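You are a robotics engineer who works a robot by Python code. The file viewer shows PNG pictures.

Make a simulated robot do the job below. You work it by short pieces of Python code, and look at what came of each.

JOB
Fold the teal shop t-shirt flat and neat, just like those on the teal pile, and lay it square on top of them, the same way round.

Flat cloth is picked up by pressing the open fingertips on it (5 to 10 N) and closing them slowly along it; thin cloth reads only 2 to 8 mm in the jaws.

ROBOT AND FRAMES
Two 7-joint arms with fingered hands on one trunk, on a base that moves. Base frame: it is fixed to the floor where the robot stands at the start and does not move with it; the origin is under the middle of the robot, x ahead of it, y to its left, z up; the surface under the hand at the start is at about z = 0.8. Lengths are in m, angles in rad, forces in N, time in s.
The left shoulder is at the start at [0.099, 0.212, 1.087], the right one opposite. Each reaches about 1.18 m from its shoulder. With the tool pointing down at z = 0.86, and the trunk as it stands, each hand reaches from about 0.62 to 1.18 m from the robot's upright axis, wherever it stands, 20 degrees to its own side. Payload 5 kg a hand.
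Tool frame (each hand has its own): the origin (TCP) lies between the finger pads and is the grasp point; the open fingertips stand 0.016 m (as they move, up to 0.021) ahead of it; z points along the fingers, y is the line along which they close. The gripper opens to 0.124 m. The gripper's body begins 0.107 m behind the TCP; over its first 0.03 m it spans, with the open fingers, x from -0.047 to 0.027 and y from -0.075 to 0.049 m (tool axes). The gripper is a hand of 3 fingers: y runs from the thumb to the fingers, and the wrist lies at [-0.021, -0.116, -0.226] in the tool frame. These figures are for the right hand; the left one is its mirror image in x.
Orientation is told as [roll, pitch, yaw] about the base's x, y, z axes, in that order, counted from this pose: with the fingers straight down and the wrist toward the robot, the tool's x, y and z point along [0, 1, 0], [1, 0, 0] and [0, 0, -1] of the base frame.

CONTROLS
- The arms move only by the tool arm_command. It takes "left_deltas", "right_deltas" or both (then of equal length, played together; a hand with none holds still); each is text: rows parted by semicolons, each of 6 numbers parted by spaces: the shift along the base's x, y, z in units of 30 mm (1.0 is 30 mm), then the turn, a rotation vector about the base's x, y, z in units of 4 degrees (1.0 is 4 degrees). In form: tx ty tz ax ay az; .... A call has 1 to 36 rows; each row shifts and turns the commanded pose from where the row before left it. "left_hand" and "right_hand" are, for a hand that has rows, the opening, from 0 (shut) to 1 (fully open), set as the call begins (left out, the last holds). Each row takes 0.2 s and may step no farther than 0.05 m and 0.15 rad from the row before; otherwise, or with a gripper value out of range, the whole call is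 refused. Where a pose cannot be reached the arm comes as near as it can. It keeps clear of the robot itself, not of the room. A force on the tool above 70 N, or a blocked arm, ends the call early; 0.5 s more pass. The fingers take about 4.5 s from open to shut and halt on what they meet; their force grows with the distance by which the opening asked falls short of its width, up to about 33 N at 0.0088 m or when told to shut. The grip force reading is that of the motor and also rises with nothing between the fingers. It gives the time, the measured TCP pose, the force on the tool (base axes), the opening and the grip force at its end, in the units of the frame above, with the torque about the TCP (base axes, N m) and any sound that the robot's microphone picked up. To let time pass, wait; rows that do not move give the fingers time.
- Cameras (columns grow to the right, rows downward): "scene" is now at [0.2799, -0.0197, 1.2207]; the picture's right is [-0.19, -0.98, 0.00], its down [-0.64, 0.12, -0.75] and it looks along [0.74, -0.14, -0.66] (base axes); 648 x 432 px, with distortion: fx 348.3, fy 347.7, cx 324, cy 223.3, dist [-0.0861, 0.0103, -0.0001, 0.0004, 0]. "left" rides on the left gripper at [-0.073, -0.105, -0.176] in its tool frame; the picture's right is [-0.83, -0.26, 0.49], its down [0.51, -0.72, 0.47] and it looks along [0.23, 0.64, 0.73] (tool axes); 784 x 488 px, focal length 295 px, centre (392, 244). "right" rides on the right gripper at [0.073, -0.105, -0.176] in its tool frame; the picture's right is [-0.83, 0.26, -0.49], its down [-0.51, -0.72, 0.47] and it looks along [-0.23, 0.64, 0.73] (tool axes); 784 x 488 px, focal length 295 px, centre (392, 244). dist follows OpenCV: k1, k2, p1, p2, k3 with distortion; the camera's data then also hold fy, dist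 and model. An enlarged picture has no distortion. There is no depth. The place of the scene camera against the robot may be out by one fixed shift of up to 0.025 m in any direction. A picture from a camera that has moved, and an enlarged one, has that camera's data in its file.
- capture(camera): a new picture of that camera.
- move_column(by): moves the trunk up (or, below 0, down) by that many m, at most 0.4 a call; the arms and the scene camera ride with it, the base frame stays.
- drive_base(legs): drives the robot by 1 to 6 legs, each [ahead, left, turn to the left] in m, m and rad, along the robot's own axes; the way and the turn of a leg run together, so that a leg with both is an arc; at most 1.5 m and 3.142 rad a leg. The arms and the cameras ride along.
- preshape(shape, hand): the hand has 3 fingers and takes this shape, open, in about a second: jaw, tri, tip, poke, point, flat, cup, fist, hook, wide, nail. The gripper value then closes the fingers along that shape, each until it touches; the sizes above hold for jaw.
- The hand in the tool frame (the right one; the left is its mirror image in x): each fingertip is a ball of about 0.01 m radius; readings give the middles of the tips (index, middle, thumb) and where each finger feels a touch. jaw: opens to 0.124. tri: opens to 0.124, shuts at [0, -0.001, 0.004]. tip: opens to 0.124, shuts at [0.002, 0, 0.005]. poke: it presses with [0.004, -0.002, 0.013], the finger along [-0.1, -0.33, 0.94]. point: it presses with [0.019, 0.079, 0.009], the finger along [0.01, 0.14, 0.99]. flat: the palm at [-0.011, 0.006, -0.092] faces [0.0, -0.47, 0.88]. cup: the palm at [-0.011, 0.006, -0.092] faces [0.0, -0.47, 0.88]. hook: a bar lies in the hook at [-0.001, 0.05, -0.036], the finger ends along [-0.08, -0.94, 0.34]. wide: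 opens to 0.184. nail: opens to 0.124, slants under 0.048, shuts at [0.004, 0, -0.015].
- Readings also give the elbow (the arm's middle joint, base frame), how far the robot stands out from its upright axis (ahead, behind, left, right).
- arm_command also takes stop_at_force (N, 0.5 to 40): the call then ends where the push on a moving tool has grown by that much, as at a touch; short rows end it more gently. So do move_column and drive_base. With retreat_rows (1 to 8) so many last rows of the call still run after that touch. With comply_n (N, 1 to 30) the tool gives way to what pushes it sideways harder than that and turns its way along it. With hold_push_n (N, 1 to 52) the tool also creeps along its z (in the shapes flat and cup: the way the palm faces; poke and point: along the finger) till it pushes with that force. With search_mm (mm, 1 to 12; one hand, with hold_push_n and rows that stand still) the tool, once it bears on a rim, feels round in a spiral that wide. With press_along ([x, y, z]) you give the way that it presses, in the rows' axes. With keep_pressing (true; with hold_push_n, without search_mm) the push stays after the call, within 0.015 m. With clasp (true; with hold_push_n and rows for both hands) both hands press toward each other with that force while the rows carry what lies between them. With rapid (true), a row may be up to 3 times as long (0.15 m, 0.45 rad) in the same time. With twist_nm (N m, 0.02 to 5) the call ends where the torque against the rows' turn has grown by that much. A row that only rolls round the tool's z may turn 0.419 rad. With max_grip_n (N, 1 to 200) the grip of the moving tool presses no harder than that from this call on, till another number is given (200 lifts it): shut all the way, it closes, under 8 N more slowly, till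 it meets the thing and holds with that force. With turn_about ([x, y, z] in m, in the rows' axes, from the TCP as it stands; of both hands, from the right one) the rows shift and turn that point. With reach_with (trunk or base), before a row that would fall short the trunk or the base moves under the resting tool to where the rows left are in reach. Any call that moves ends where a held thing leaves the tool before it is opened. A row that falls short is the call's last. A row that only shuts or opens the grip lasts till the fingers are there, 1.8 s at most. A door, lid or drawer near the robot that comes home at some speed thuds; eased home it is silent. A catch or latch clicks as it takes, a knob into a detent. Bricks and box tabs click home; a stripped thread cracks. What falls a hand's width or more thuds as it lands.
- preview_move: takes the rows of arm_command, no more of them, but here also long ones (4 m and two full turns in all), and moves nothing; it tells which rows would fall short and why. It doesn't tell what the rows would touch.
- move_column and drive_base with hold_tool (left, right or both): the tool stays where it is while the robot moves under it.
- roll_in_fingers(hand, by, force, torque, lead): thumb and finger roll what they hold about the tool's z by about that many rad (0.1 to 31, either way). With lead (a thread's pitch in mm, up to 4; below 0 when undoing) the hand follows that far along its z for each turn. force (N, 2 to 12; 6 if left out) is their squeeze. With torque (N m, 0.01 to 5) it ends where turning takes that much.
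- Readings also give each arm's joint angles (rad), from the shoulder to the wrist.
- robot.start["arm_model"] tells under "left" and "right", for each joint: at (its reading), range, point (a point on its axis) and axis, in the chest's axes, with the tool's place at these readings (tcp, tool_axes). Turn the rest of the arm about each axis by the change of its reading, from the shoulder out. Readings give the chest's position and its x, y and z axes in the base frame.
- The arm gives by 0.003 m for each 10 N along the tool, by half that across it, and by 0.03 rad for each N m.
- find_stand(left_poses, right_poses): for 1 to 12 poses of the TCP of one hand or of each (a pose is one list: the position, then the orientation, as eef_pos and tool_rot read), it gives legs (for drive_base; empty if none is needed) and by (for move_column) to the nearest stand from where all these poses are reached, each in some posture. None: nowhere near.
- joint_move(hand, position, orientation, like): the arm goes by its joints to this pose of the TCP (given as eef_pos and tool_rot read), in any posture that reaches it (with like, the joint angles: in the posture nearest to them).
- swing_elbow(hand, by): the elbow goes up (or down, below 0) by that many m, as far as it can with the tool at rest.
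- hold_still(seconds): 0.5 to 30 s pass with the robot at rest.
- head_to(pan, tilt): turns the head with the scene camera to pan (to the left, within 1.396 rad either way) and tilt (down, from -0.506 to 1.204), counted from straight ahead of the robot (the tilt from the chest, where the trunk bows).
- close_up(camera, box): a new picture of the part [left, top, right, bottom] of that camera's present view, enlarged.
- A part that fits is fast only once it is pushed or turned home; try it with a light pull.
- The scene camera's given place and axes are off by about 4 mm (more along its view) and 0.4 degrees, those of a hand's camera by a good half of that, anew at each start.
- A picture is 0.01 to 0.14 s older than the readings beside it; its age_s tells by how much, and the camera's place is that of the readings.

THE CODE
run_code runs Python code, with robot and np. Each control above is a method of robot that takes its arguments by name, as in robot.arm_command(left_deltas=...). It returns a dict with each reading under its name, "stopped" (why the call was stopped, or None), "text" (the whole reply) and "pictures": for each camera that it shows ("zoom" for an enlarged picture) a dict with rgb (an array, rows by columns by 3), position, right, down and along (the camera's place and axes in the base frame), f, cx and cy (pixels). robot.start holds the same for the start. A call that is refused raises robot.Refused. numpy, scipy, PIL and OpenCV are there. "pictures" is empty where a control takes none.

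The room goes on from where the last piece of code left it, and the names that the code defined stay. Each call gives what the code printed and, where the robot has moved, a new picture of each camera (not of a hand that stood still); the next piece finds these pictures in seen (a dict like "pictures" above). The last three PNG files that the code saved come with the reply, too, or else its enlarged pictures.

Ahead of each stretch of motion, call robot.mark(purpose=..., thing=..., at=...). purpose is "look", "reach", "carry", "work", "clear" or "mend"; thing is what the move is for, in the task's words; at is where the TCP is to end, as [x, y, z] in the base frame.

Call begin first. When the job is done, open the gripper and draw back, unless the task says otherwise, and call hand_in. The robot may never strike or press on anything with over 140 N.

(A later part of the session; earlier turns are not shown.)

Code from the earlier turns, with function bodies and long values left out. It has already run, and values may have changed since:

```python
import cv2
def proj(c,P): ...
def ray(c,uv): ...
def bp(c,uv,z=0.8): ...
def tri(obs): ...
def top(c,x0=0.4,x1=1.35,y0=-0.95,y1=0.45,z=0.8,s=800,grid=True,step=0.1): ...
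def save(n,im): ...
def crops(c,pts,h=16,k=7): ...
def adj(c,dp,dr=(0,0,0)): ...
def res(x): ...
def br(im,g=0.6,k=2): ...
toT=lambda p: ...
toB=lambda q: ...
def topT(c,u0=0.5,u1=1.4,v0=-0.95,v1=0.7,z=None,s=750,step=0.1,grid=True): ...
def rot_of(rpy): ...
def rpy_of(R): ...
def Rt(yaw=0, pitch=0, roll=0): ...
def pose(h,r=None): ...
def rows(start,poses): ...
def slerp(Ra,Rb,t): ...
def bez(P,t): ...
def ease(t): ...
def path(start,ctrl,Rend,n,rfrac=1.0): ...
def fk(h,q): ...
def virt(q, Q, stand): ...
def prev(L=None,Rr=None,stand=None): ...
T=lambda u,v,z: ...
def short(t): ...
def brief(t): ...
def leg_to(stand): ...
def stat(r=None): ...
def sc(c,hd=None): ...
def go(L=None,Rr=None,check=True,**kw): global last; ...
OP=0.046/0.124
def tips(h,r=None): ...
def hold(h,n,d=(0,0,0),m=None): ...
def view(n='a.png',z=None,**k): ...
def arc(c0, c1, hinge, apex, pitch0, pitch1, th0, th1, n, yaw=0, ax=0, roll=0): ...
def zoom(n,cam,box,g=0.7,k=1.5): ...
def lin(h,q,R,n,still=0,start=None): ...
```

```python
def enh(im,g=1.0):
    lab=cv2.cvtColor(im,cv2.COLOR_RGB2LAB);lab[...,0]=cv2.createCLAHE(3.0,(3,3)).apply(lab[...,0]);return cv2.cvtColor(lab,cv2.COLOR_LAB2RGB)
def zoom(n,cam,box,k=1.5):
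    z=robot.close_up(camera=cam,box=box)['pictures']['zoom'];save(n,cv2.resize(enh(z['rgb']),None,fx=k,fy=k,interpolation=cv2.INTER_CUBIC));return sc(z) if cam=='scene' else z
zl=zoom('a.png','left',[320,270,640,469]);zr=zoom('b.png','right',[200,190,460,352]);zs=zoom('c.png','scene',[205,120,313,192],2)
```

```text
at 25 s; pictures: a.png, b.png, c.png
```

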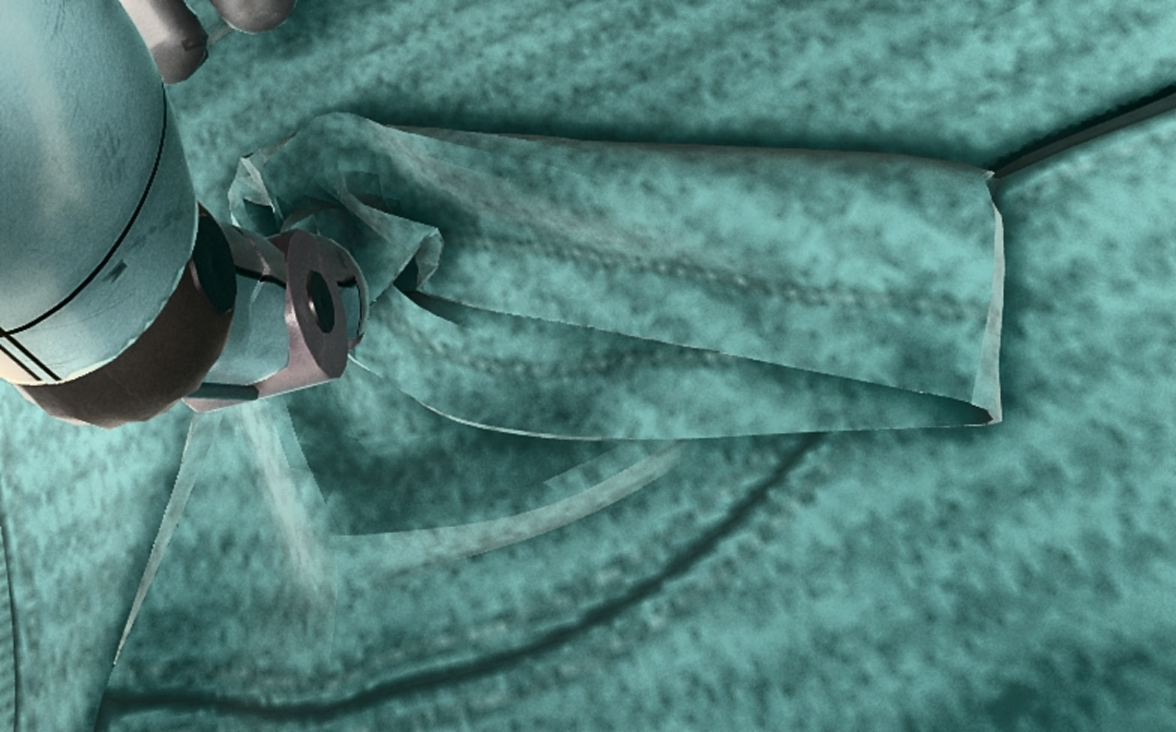

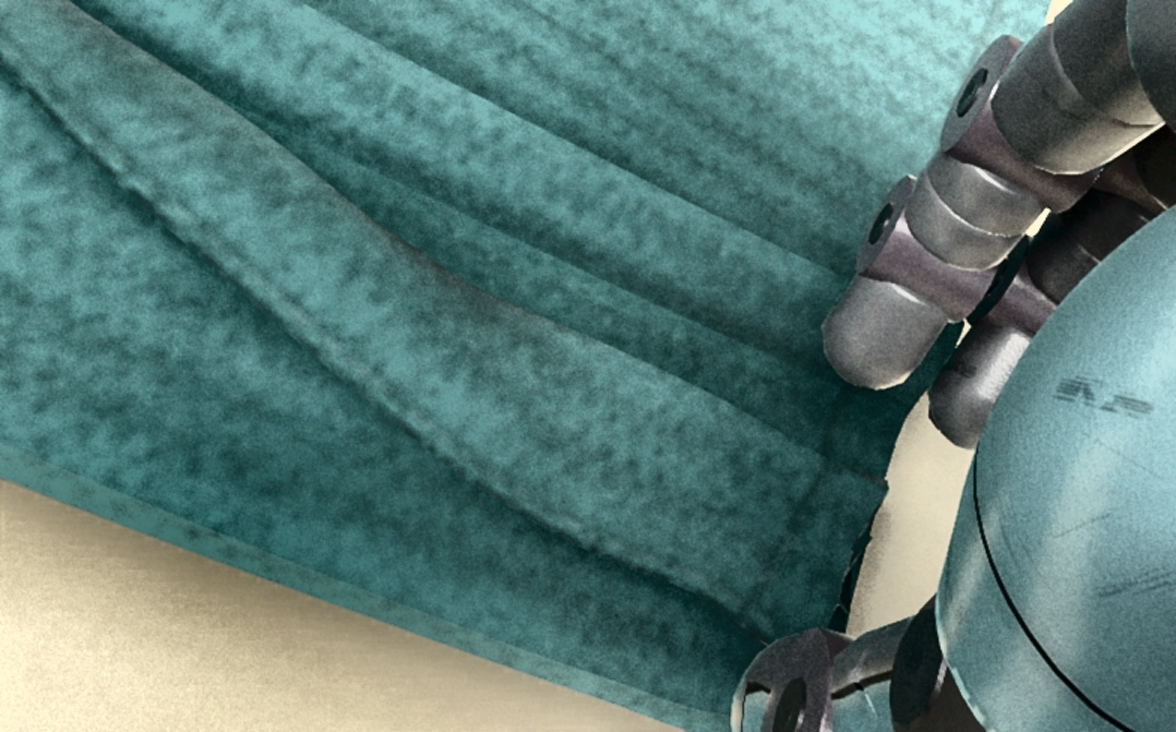

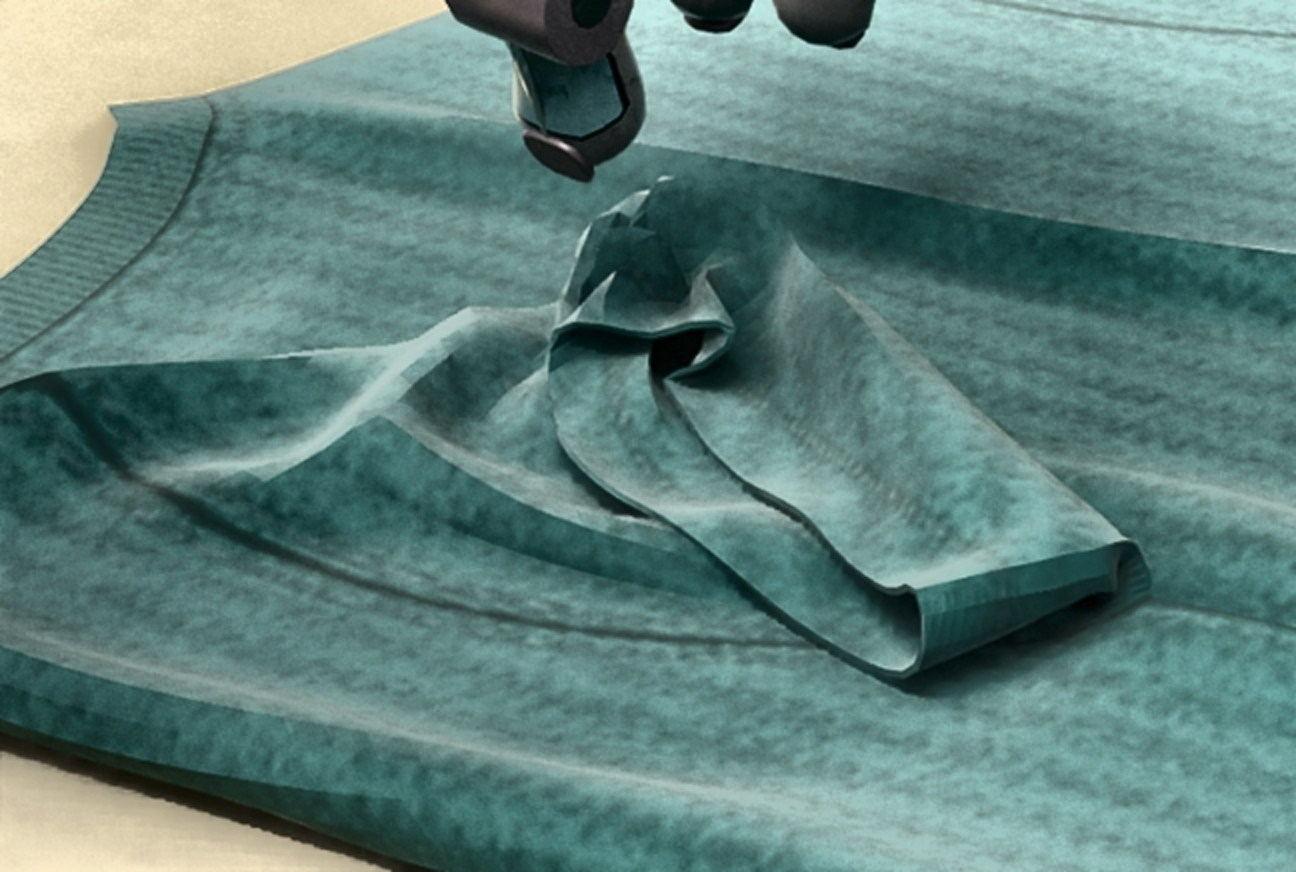

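```python
for nm,a,b in [('cuff corner top',(975,402),(918,590)),('cuff corner low',(1000,422),(915,672)),('pit',(992,175),(1135,542)),('curl',(440,235),(735,328)),('tip',(245,157),(660,178)),('ridge',(325,560),(382,418))]:
    p,e=tri([(zl,np.array(a)/1.5),(zs,np.array(b)/2)]);print(nm,toT(p),np.round(e,4))
zs2=zoom('c.png','scene',[420,190,528,262],2)
save('a.png',enh(topT(seen['left'],0.8,1.1,0.1,0.55,0.81,2400,0.05)))
save('b.png',enh(topT(seen['right'],0.78,1.08,-0.25,0.2,0.81,2400,0.05)))
```

```text
cuff corner top [0.8909 0.2508 0.8253] [0.0008 0.0008]
cuff corner low [0.8866 0.2491 0.8124] [0.0018 0.0018]
pit [0.9214 0.2264 0.8232] [0.0006 0.0006]
curl [0.9555 0.3246 0.8239] [0.0005 0.0005]
tip [0.9908 0.3606 0.8294] [0.001 0.001]
ridge [0.9091 0.373  0.8193] [0.0018 0.0018]
at 25 s; pictures: c.png, a.png, b.png
```

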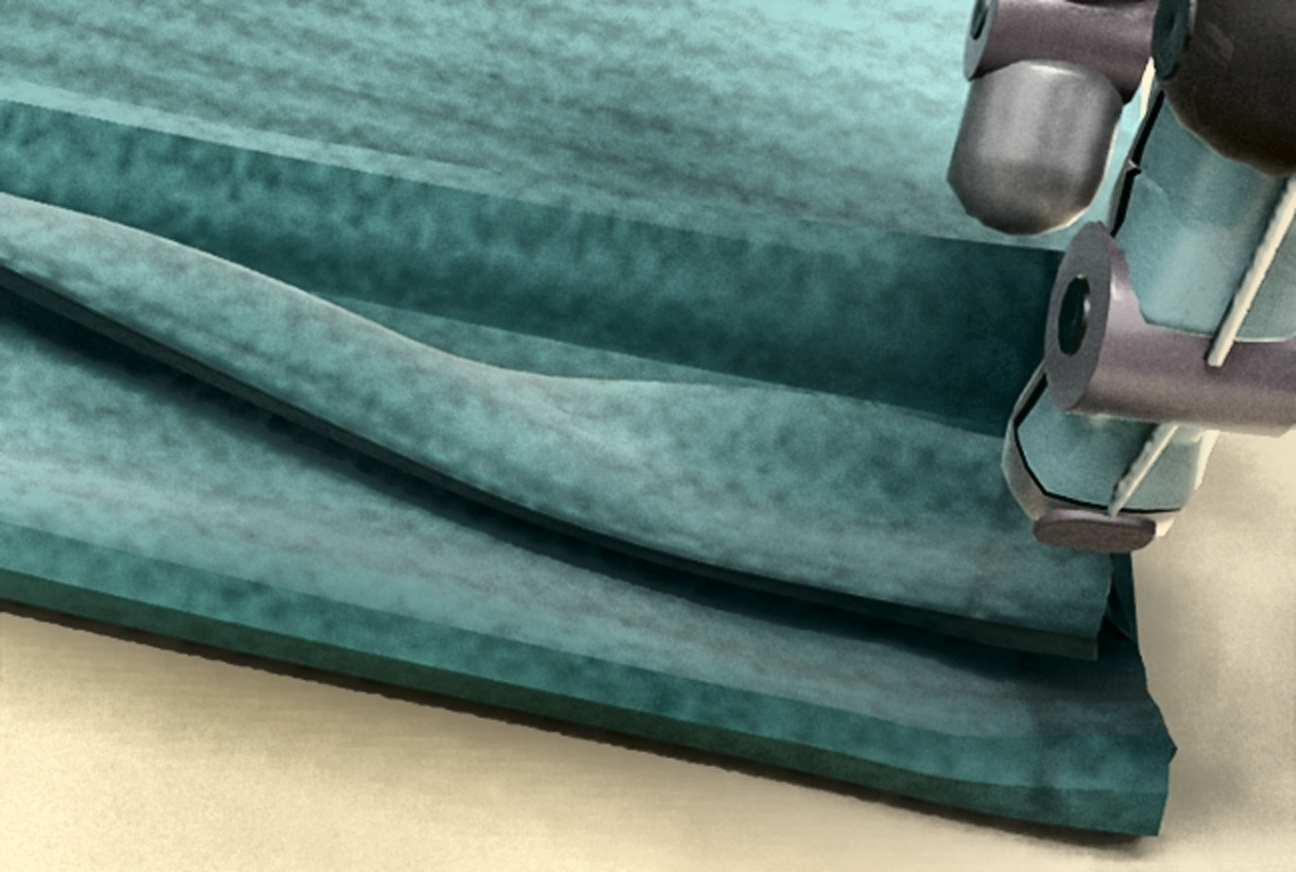

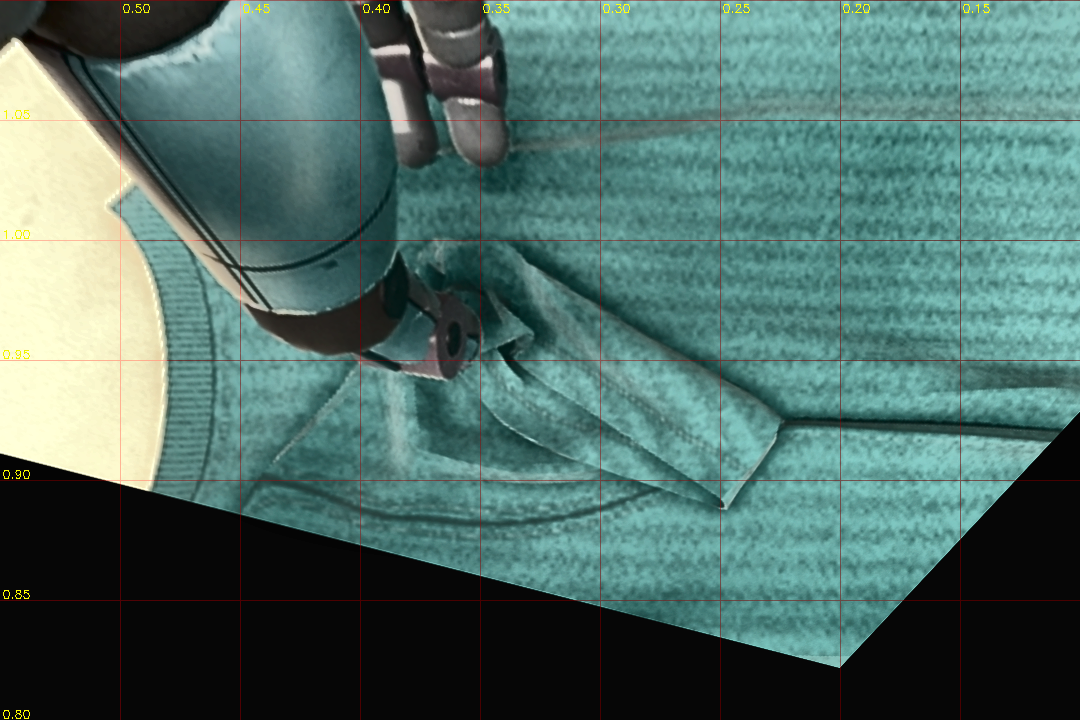

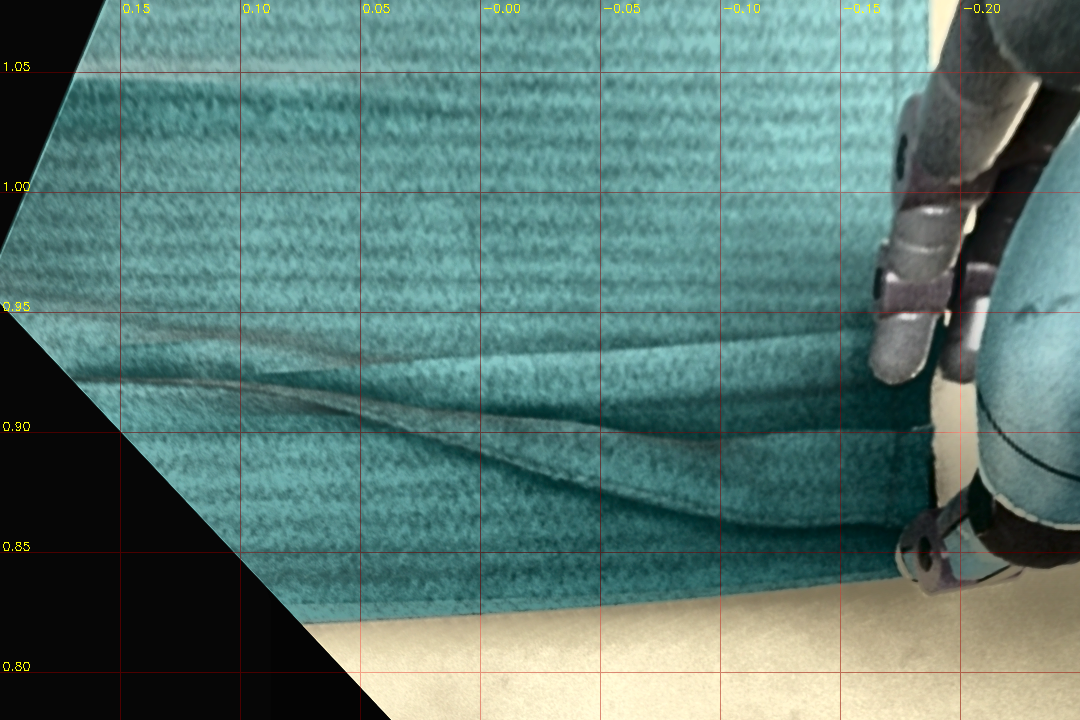

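```python
def thumb_pose(t,yaw,w,dh):
    # TCP pose that puts the thumb tip's middle at t (table axes) with the fingertips dh higher
    zt=0.004-0.002*(w/0.124)**2; d=0.021+w
    pitch=-np.degrees(np.arcsin((dh+0.0048-zt)/d))
    R=Rt(yaw,pitch)
    return toB(t)-R@np.array([0,-(0.011+w/2),zt]),R
tL=np.array([0.882,0.327,0.832]);tR=np.array([0.839,-0.085,0.832])
qL,RL=thumb_pose(tL,-20,0.012,0.003);qR,RR=thumb_pose(tR,-30,0.012,0.003)
robot.mark(purpose='mend',thing='turned-back cuff and edge of the teal t-shirt',at=list(qL))
go(path(pose('left'),[qL+[0,0,.04],qL],RL,8),path(pose('right'),[qR+[0,0,.04],qR],RR,8),left_hand=0.1,right_hand=0.1)
print(tips('left'),tips('right'))
zoom('a.png','scene',[190,110,340,210]);zoom('c.png','scene',[400,170,550,270]);
```

```text
t 26.8 stopped None
left [0.897  0.3213 0.8379] ypr [-19.9  -6.8   0.1] F [-0.4 -0.1 -0.2] w 0.0108 g 0.0 q [1.696, 1.087, -0.99, 1.747, 1.304, -0.97, 0.089] elb [0.36 0.54 0.98]
right [ 0.8536 -0.0947  0.8406] ypr [-29.6  -6.2   0.1] F [ 0.1  0.  -0.1] w 0.013 g 0.0 q [-0.972, 2.56, 1.527, 2.054, 0.86, -1.918, 2.04] elb [ 0.71 -0.49  1.07]
base [ 0.1299 -0.1298] 9.0 chest [ 0.2131 -0.1156  1.0986]
[[0.9085 0.3083 0.8352]
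 [0.9183 0.3306 0.8354]
 [0.8814 0.3264 0.8322]] [[ 0.8716 -0.0955  0.8378]
 [ 0.8607 -0.1168  0.8383]
 [ 0.8392 -0.0864  0.835 ]]
at 27 s; pictures: scene, right, left, a.png, c.png
```

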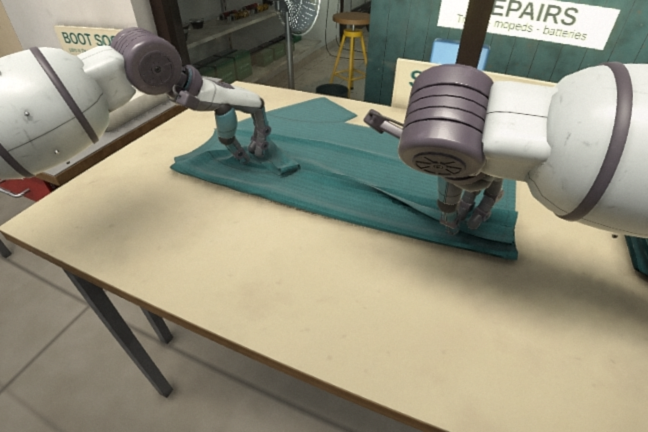

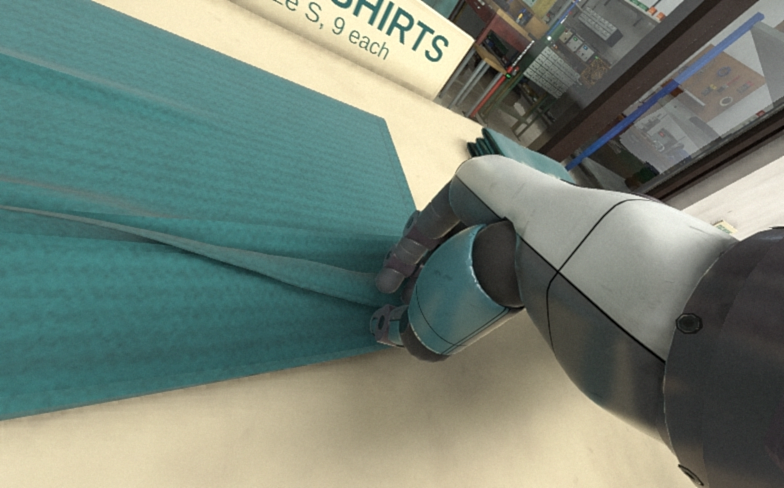

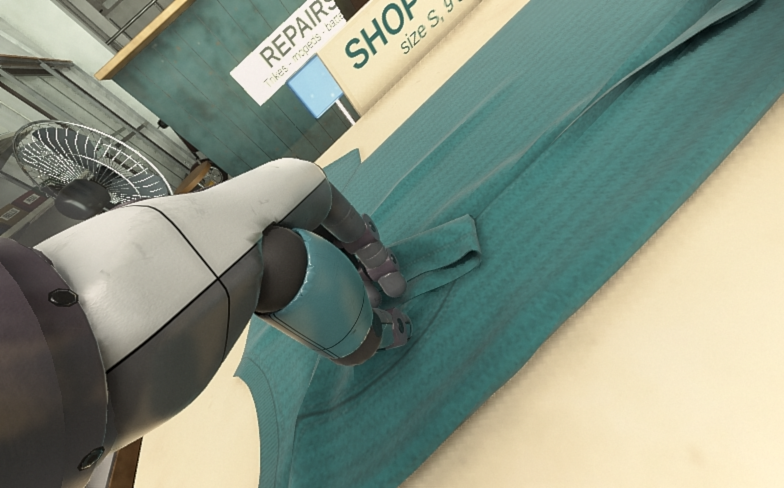

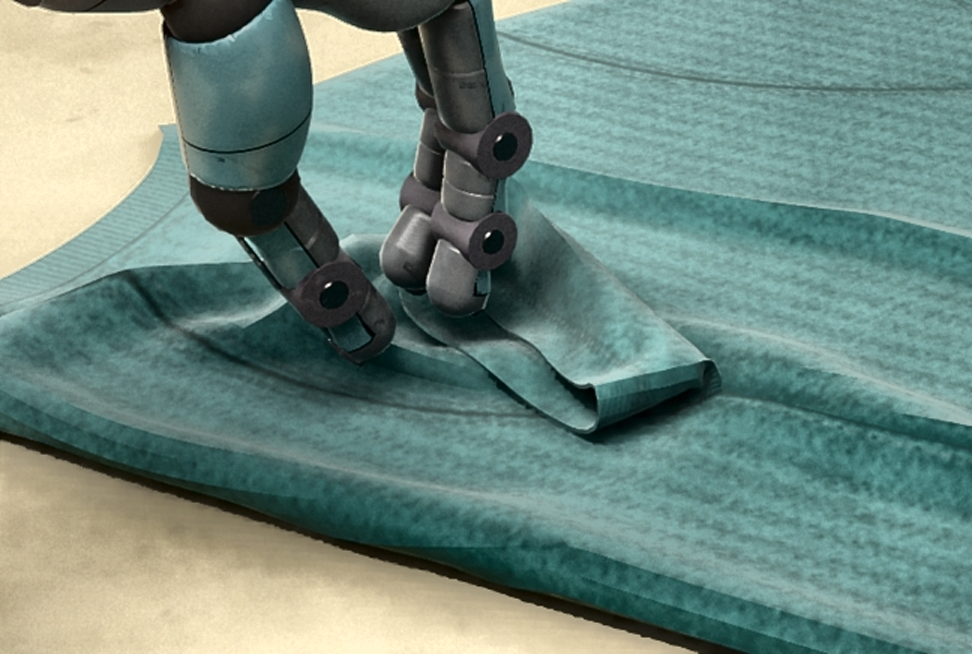

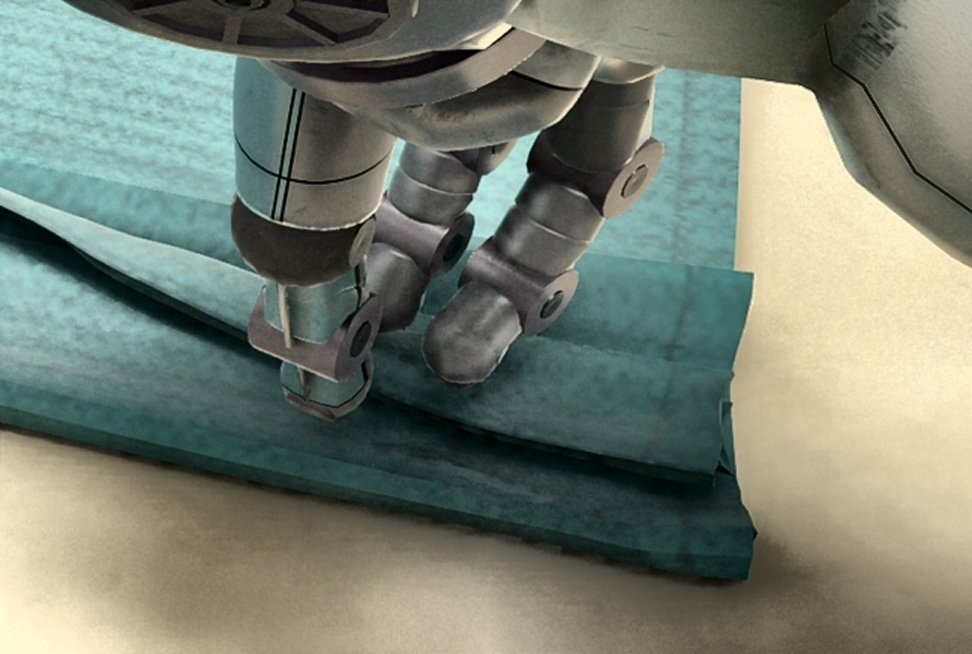

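```python
def spread(t0,t1,yaw0,yaw1,w0,w1,dh0,dh1,n,frac=0.6):
    o=[]
    for i in range(1,n+1):
        s=i/n;k=ease(min(1,s/frac))
        o.append(thumb_pose(np.array(t0)*(1-k)+np.array(t1)*k,yaw0+(yaw1-yaw0)*s,w0+(w1-w0)*s,dh0+(dh1-dh0)*s))
    return o
a=thumb_pose((0.879,0.327,0.826),-20,0.012,0.003);b=thumb_pose((0.836,-0.085,0.826),-24,0.012,0.003)
print(brief(prev([a]+spread((0.879,0.327,0.816),(0.856,0.327,0.816),-20,-20,0.012,0.124,.003,.003,21),[b]+spread((0.836,-0.085,0.816),(0.797,-0.085,0.816),-24,-24,0.012,0.124,.003,.003,21))))
go(lin('left',*a,2,5),lin('right',*b,2,5),hold_push_n=3)
print(tips('left'),tips('right'))
zoom('a.png','scene',[190,110,340,210]);zoom('c.png','scene',[400,170,550,270]);
```

```text
OK
t 28.7 stopped None
left [0.8959 0.3211 0.8221] ypr [-20.3  -6.8   0. ] F [-0.2 -0.3 -0.3] w 0.0108 g 0.1 q [1.674, 1.087, -0.991, 1.745, 1.299, -0.948, 0.077] elb [0.36 0.54 0.98]
right [ 0.852  -0.092   0.8242] ypr [-23.8  -6.7  -0.3] F [ 0.  -0.1  0.8] w 0.0132 g 0.2 q [-0.974, 2.541, 1.489, 2.08, 0.812, -1.843, 1.981] elb [ 0.71 -0.5   1.07]
base [ 0.1299 -0.1298] 9.0 chest [ 0.2132 -0.1155  1.0986]
[[0.9073 0.3081 0.8194]
 [0.9172 0.3303 0.8196]
 [0.8803 0.3263 0.8164]] [[ 0.8699 -0.091   0.8215]
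 [ 0.8613 -0.1133  0.8222]
 [ 0.8372 -0.0858  0.8191]]
at 29 s; pictures: scene, right, left, a.png, c.png
```

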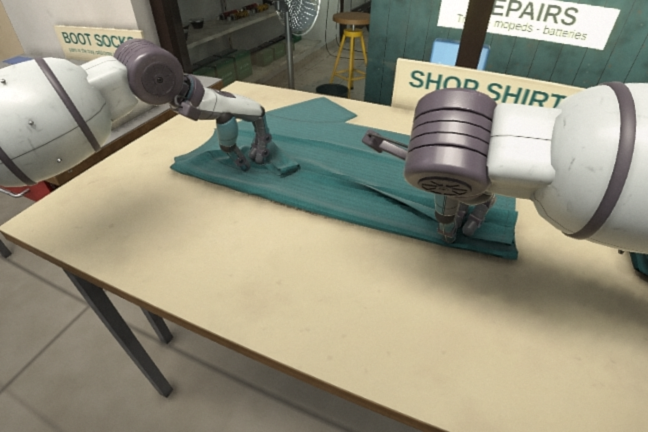

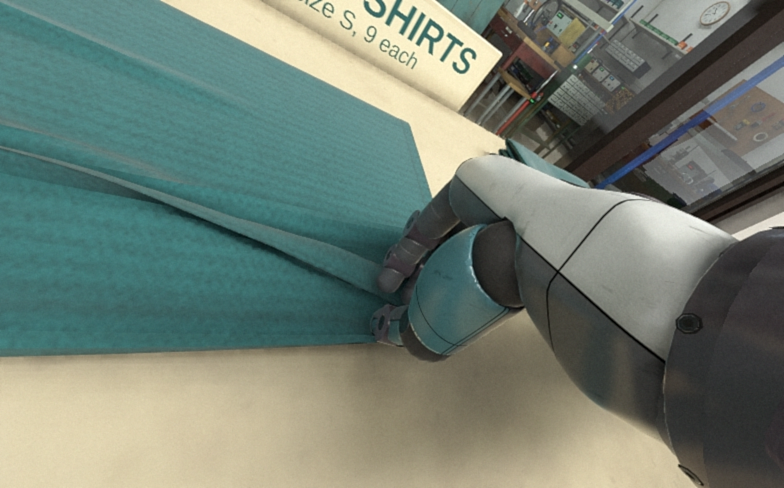

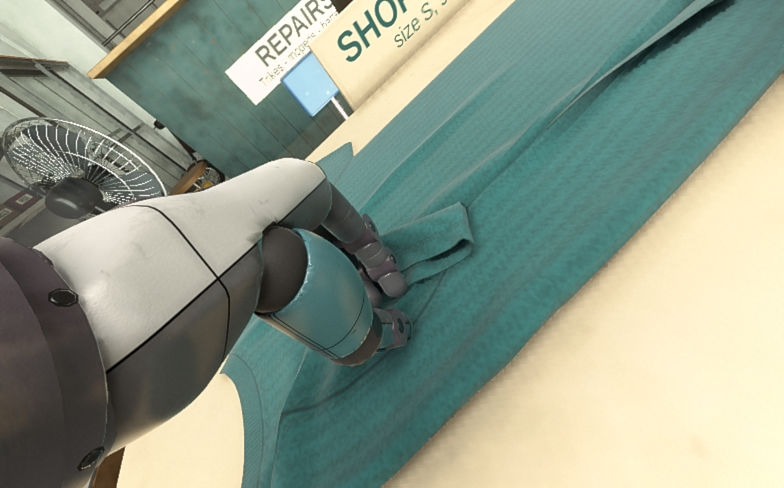

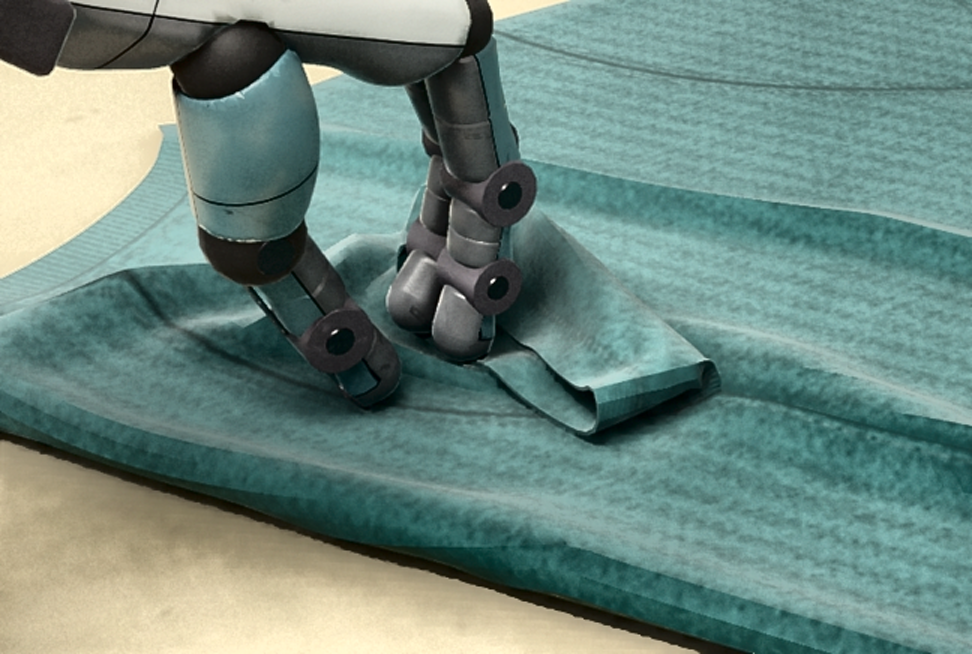

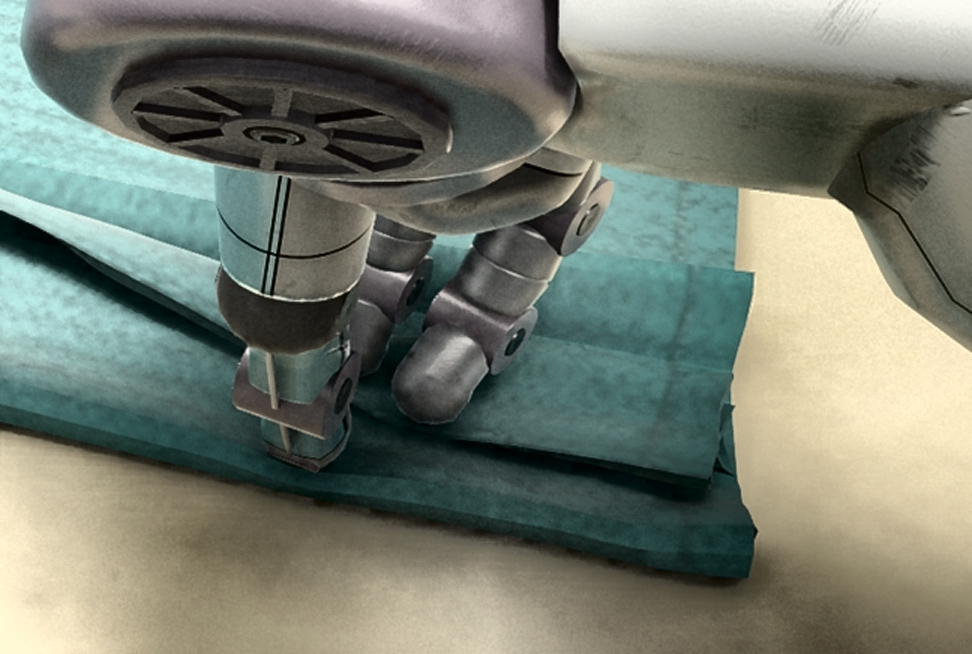

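```python
L=spread((0.880,0.3265,0.8135),(0.856,0.3265,0.8135),-20,-20,0.012,0.124,.004,.004,21)
Rr=spread((0.837,-0.0858,0.8155),(0.797,-0.0858,0.8155),-24,-24,0.012,0.124,.005,.004,21)
go(L,Rr,left_hand=1,right_hand=1,hold_push_n=3)
print(tips('left'),tips('right'))
zoom('a.png','scene',[170,100,350,220]);view('b.png');zoom('c.png','scene',[370,170,550,290]);
```

```text
t 33.3 stopped None
left [0.9237 0.3019 0.8149] ypr [-19.8  -2.2   0.1] F [-0.7  0.3  2.2] w 0.1106 g 0.1 q [1.726, 0.981, -1.016, 1.658, 1.262, -1.058, 0.094] elb [0.4  0.51 0.97]
right [ 0.8629 -0.1159  0.8136] ypr [-24.1  -2.6   0.1] F [-1.3  0.6  2.8] w 0.1133 g 0.0 q [-0.976, 2.477, 1.491, 2.059, 0.859, -1.763, 1.937] elb [ 0.7  -0.52  1.07]
base [ 0.1299 -0.1298] 9.0 chest [ 0.2129 -0.1156  1.0987]
  > right_touch: [-, -, [0.0043, -0.0767, 0.012]]
[[0.9873 0.2695 0.8147]
 [0.9967 0.2924 0.8135]
 [0.8571 0.3235 0.8117]] [[ 0.9289 -0.1358  0.8119]
 [ 0.9224 -0.1596  0.812 ]
 [ 0.7991 -0.0872  0.8079]]
at 35 s; pictures: scene, right, left, a.png, b.png, c.png
```

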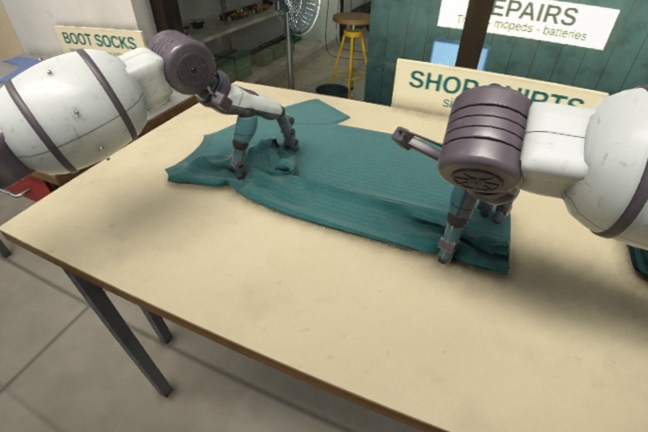

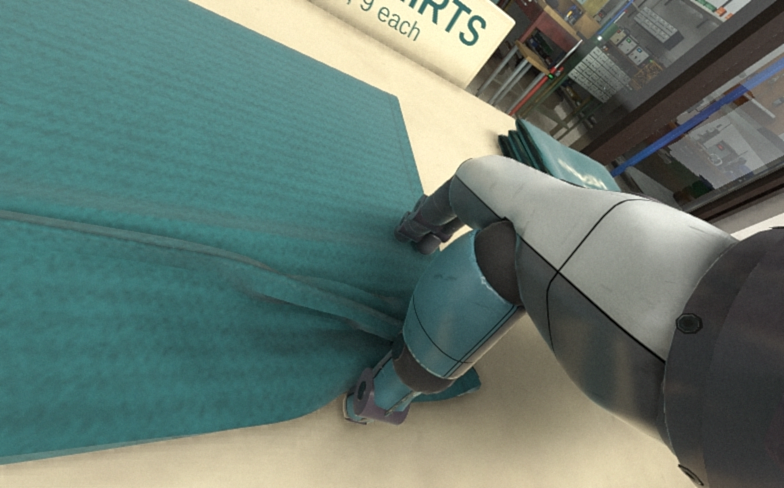

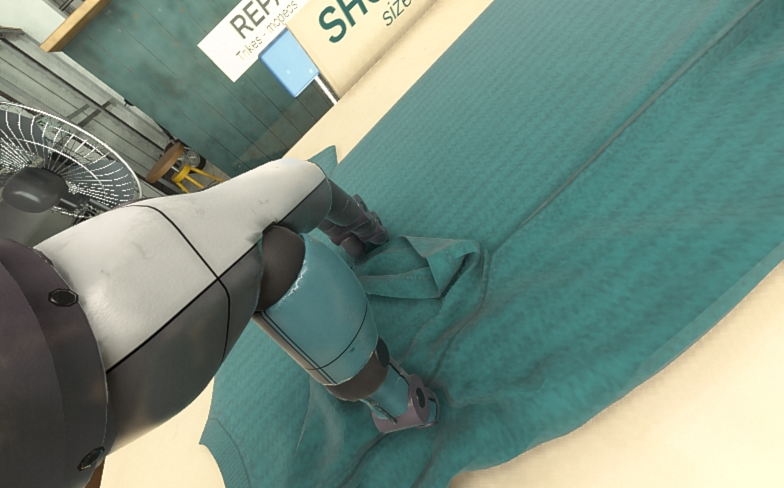

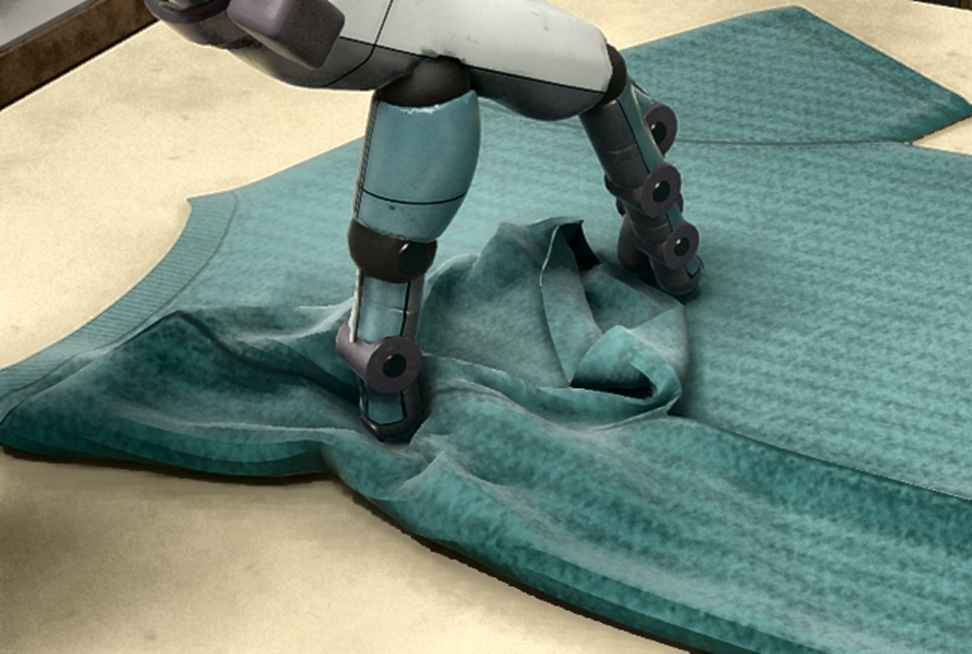

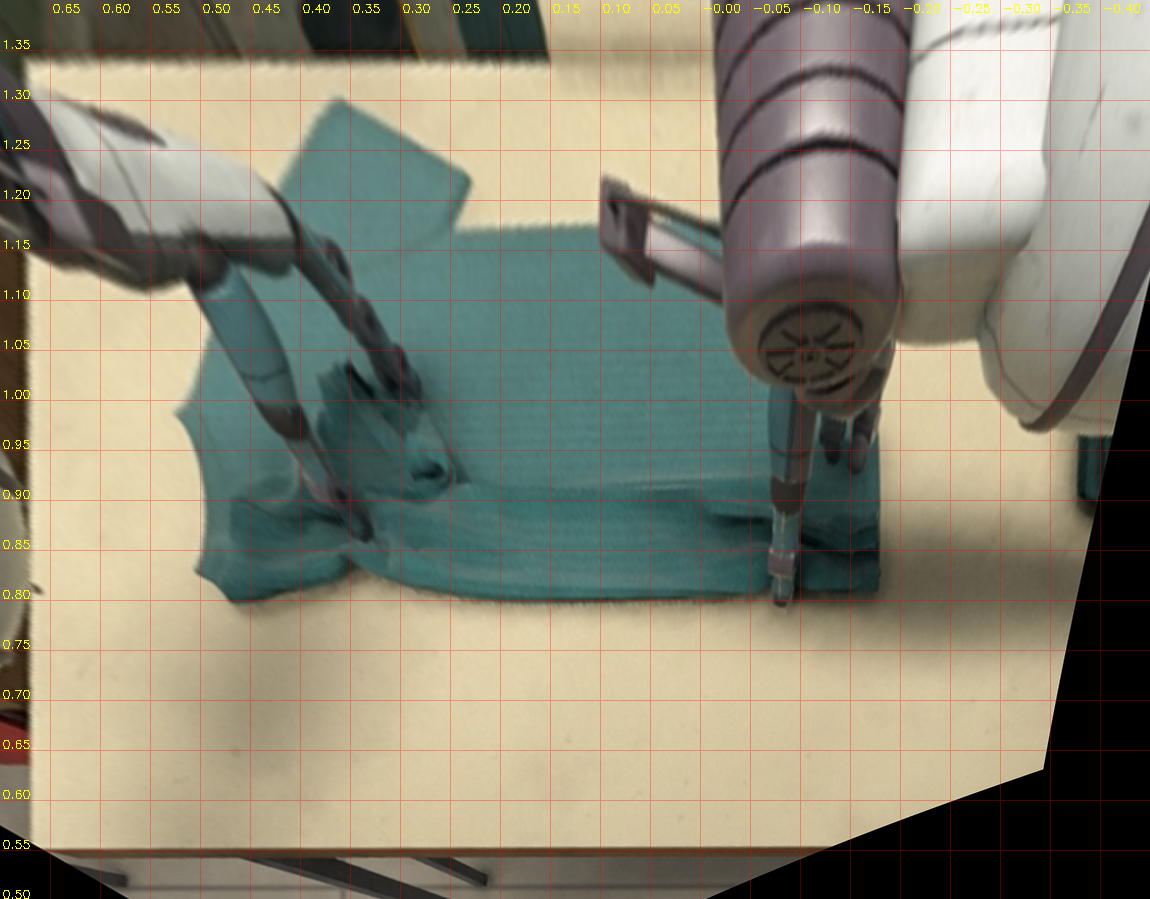

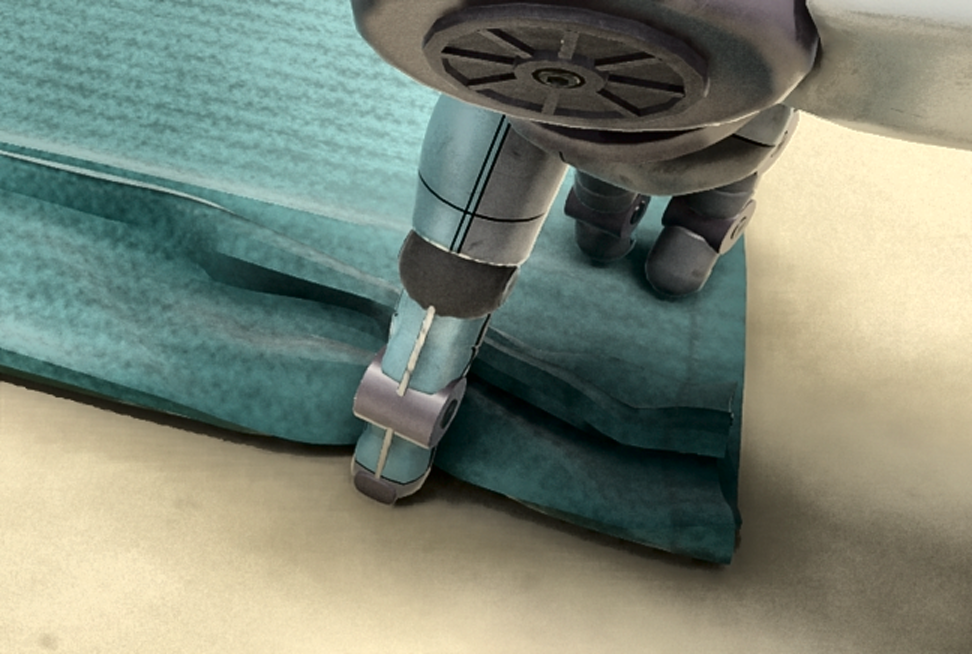

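```python
robot.mark(purpose='mend',thing='near flap of the teal t-shirt',at=list(T(.93,.32,.88)))
pl,Rl=pose('left');pr,Rr_=pose('right')
go(path(pose('left'),[pl+[0,0,.05],T(.925,.32,.885)],Rt(-10,0),7),path(pose('right'),[pr+[0,0,.05],T(.86,-.19,.885)],Rt(5,0),7),left_hand=0.6,right_hand=0.6)
zs=zoom('a.png','scene',[150,110,330,230]);view('b.png');zs2=zoom('c.png','scene',[370,170,550,290]);
```

```text
t 37.7 stopped None
left [0.9264 0.3211 0.8853] ypr [-10.   -0.3   0.2] F [0.7 0.4 0.8] w 0.0754 g 0.1 q [1.829, 0.977, -1.0, 1.667, 1.204, -1.215, 0.281] elb [0.41 0.51 1.  ]
right [ 0.8619 -0.1893  0.8853] ypr [ 5.  -0.3  0.2] F [0.8 0.3 1.4] w 0.0739 g 0.2 q [-0.74, 2.178, 1.393, 2.168, 1.019, -1.319, 1.368] elb [ 0.61 -0.64  1.14]
base [ 0.13   -0.1297] 9.0 chest [ 0.2141 -0.1147  1.0988]
at 38 s; pictures: scene, right, left, a.png, b.png, c.png
```

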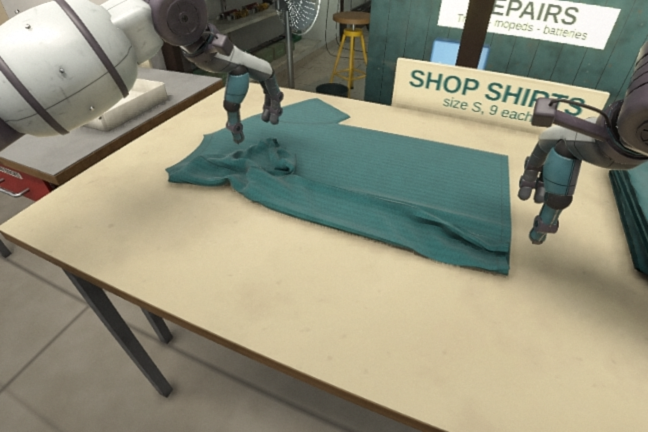

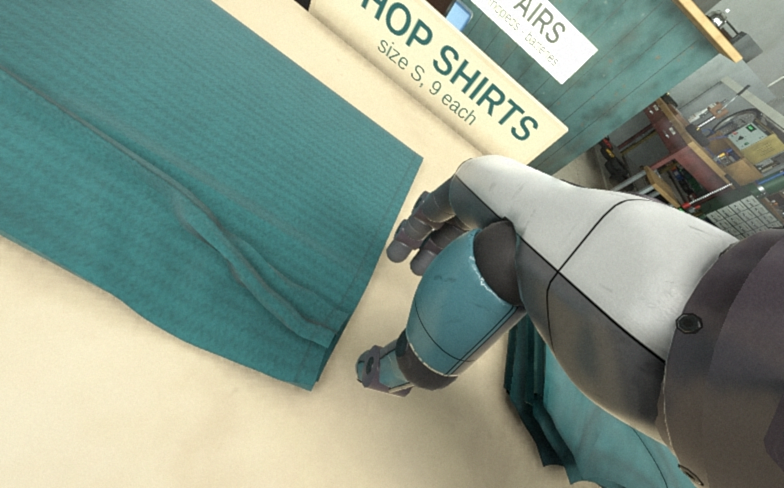

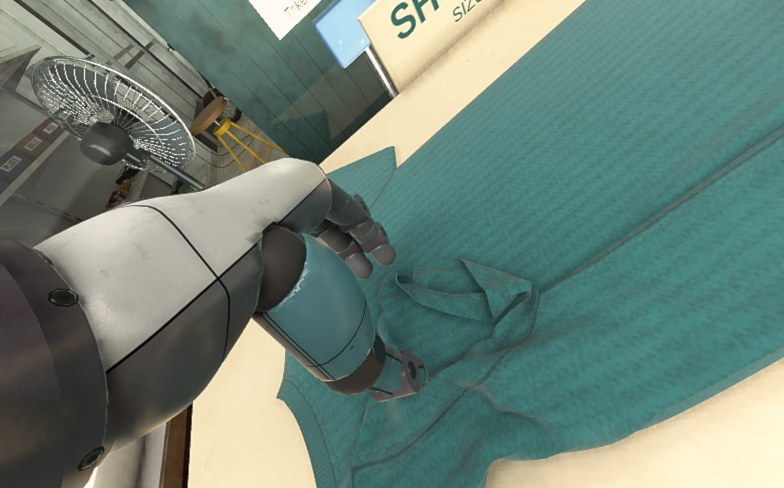

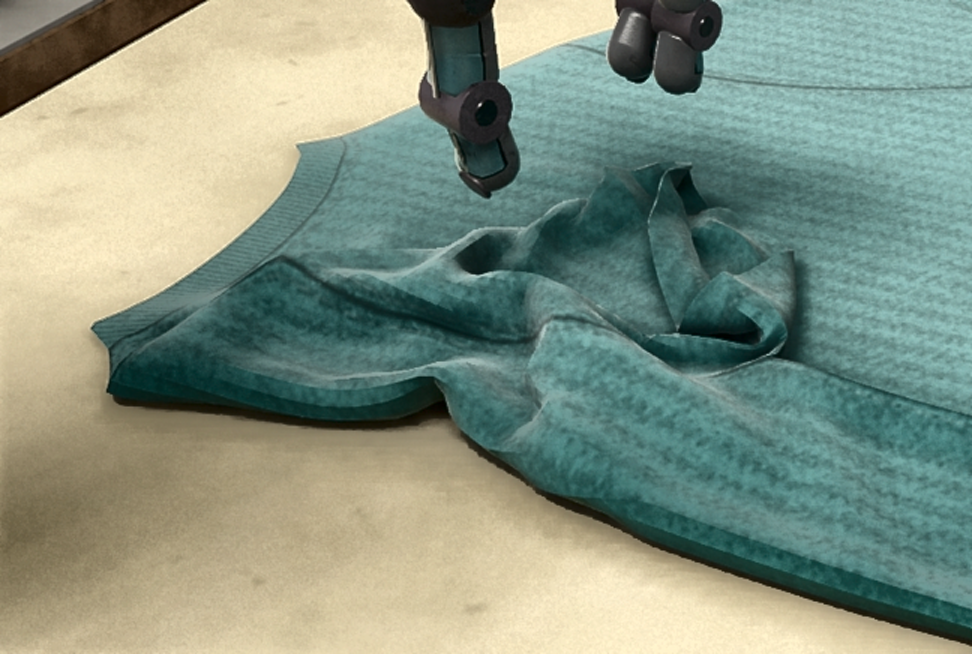

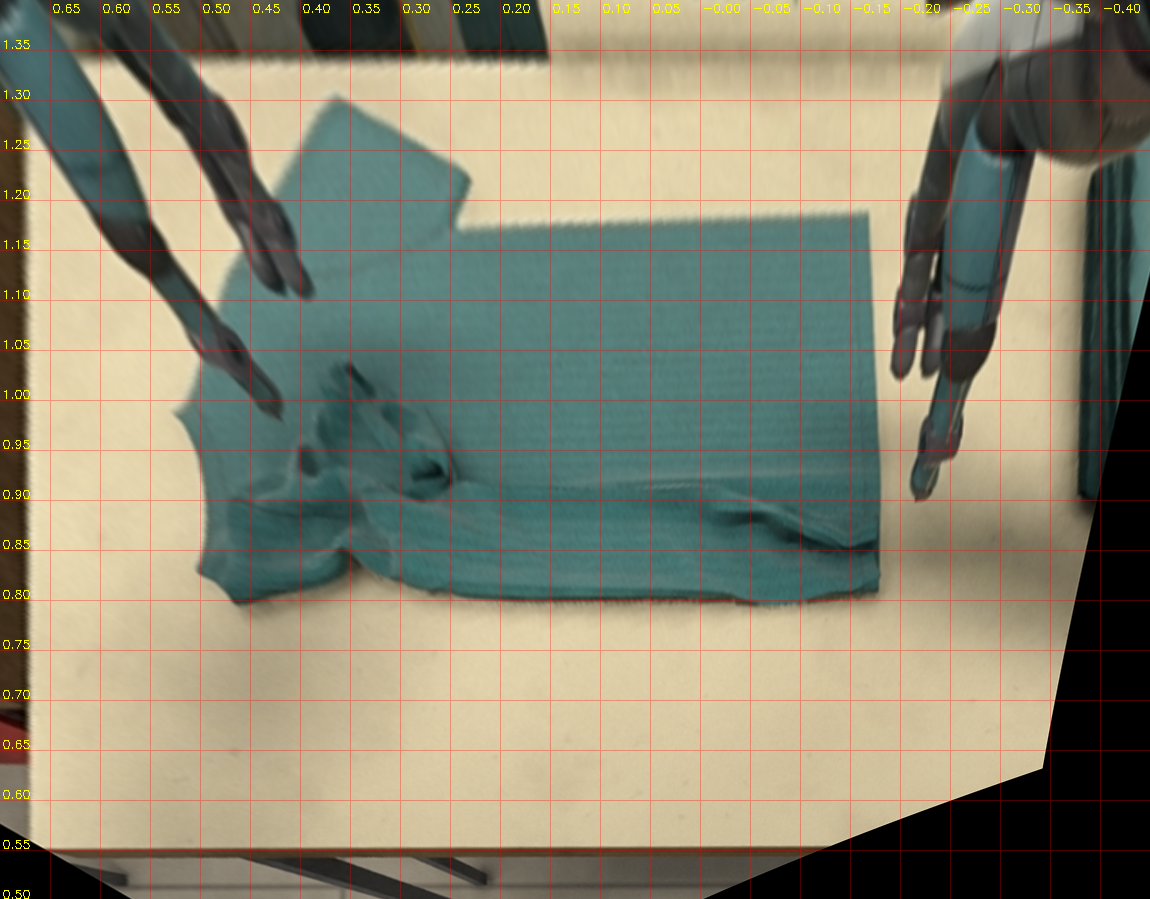

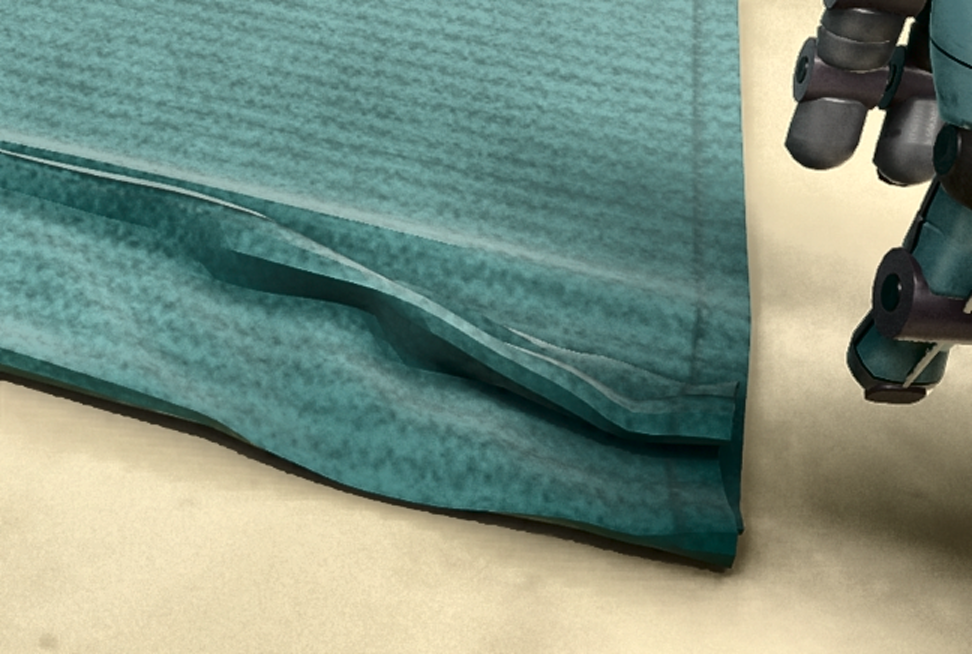

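```python
zr=zoom('a.png','right',[130,170,400,400]);zs2=zoom('c.png','scene',[400,195,520,275],2)
save('b.png',enh(topT(seen['right'],0.76,1.0,-0.22,0.14,0.81,3000,0.02)))
```

```text
at 38 s; pictures: a.png, c.png, b.png
```

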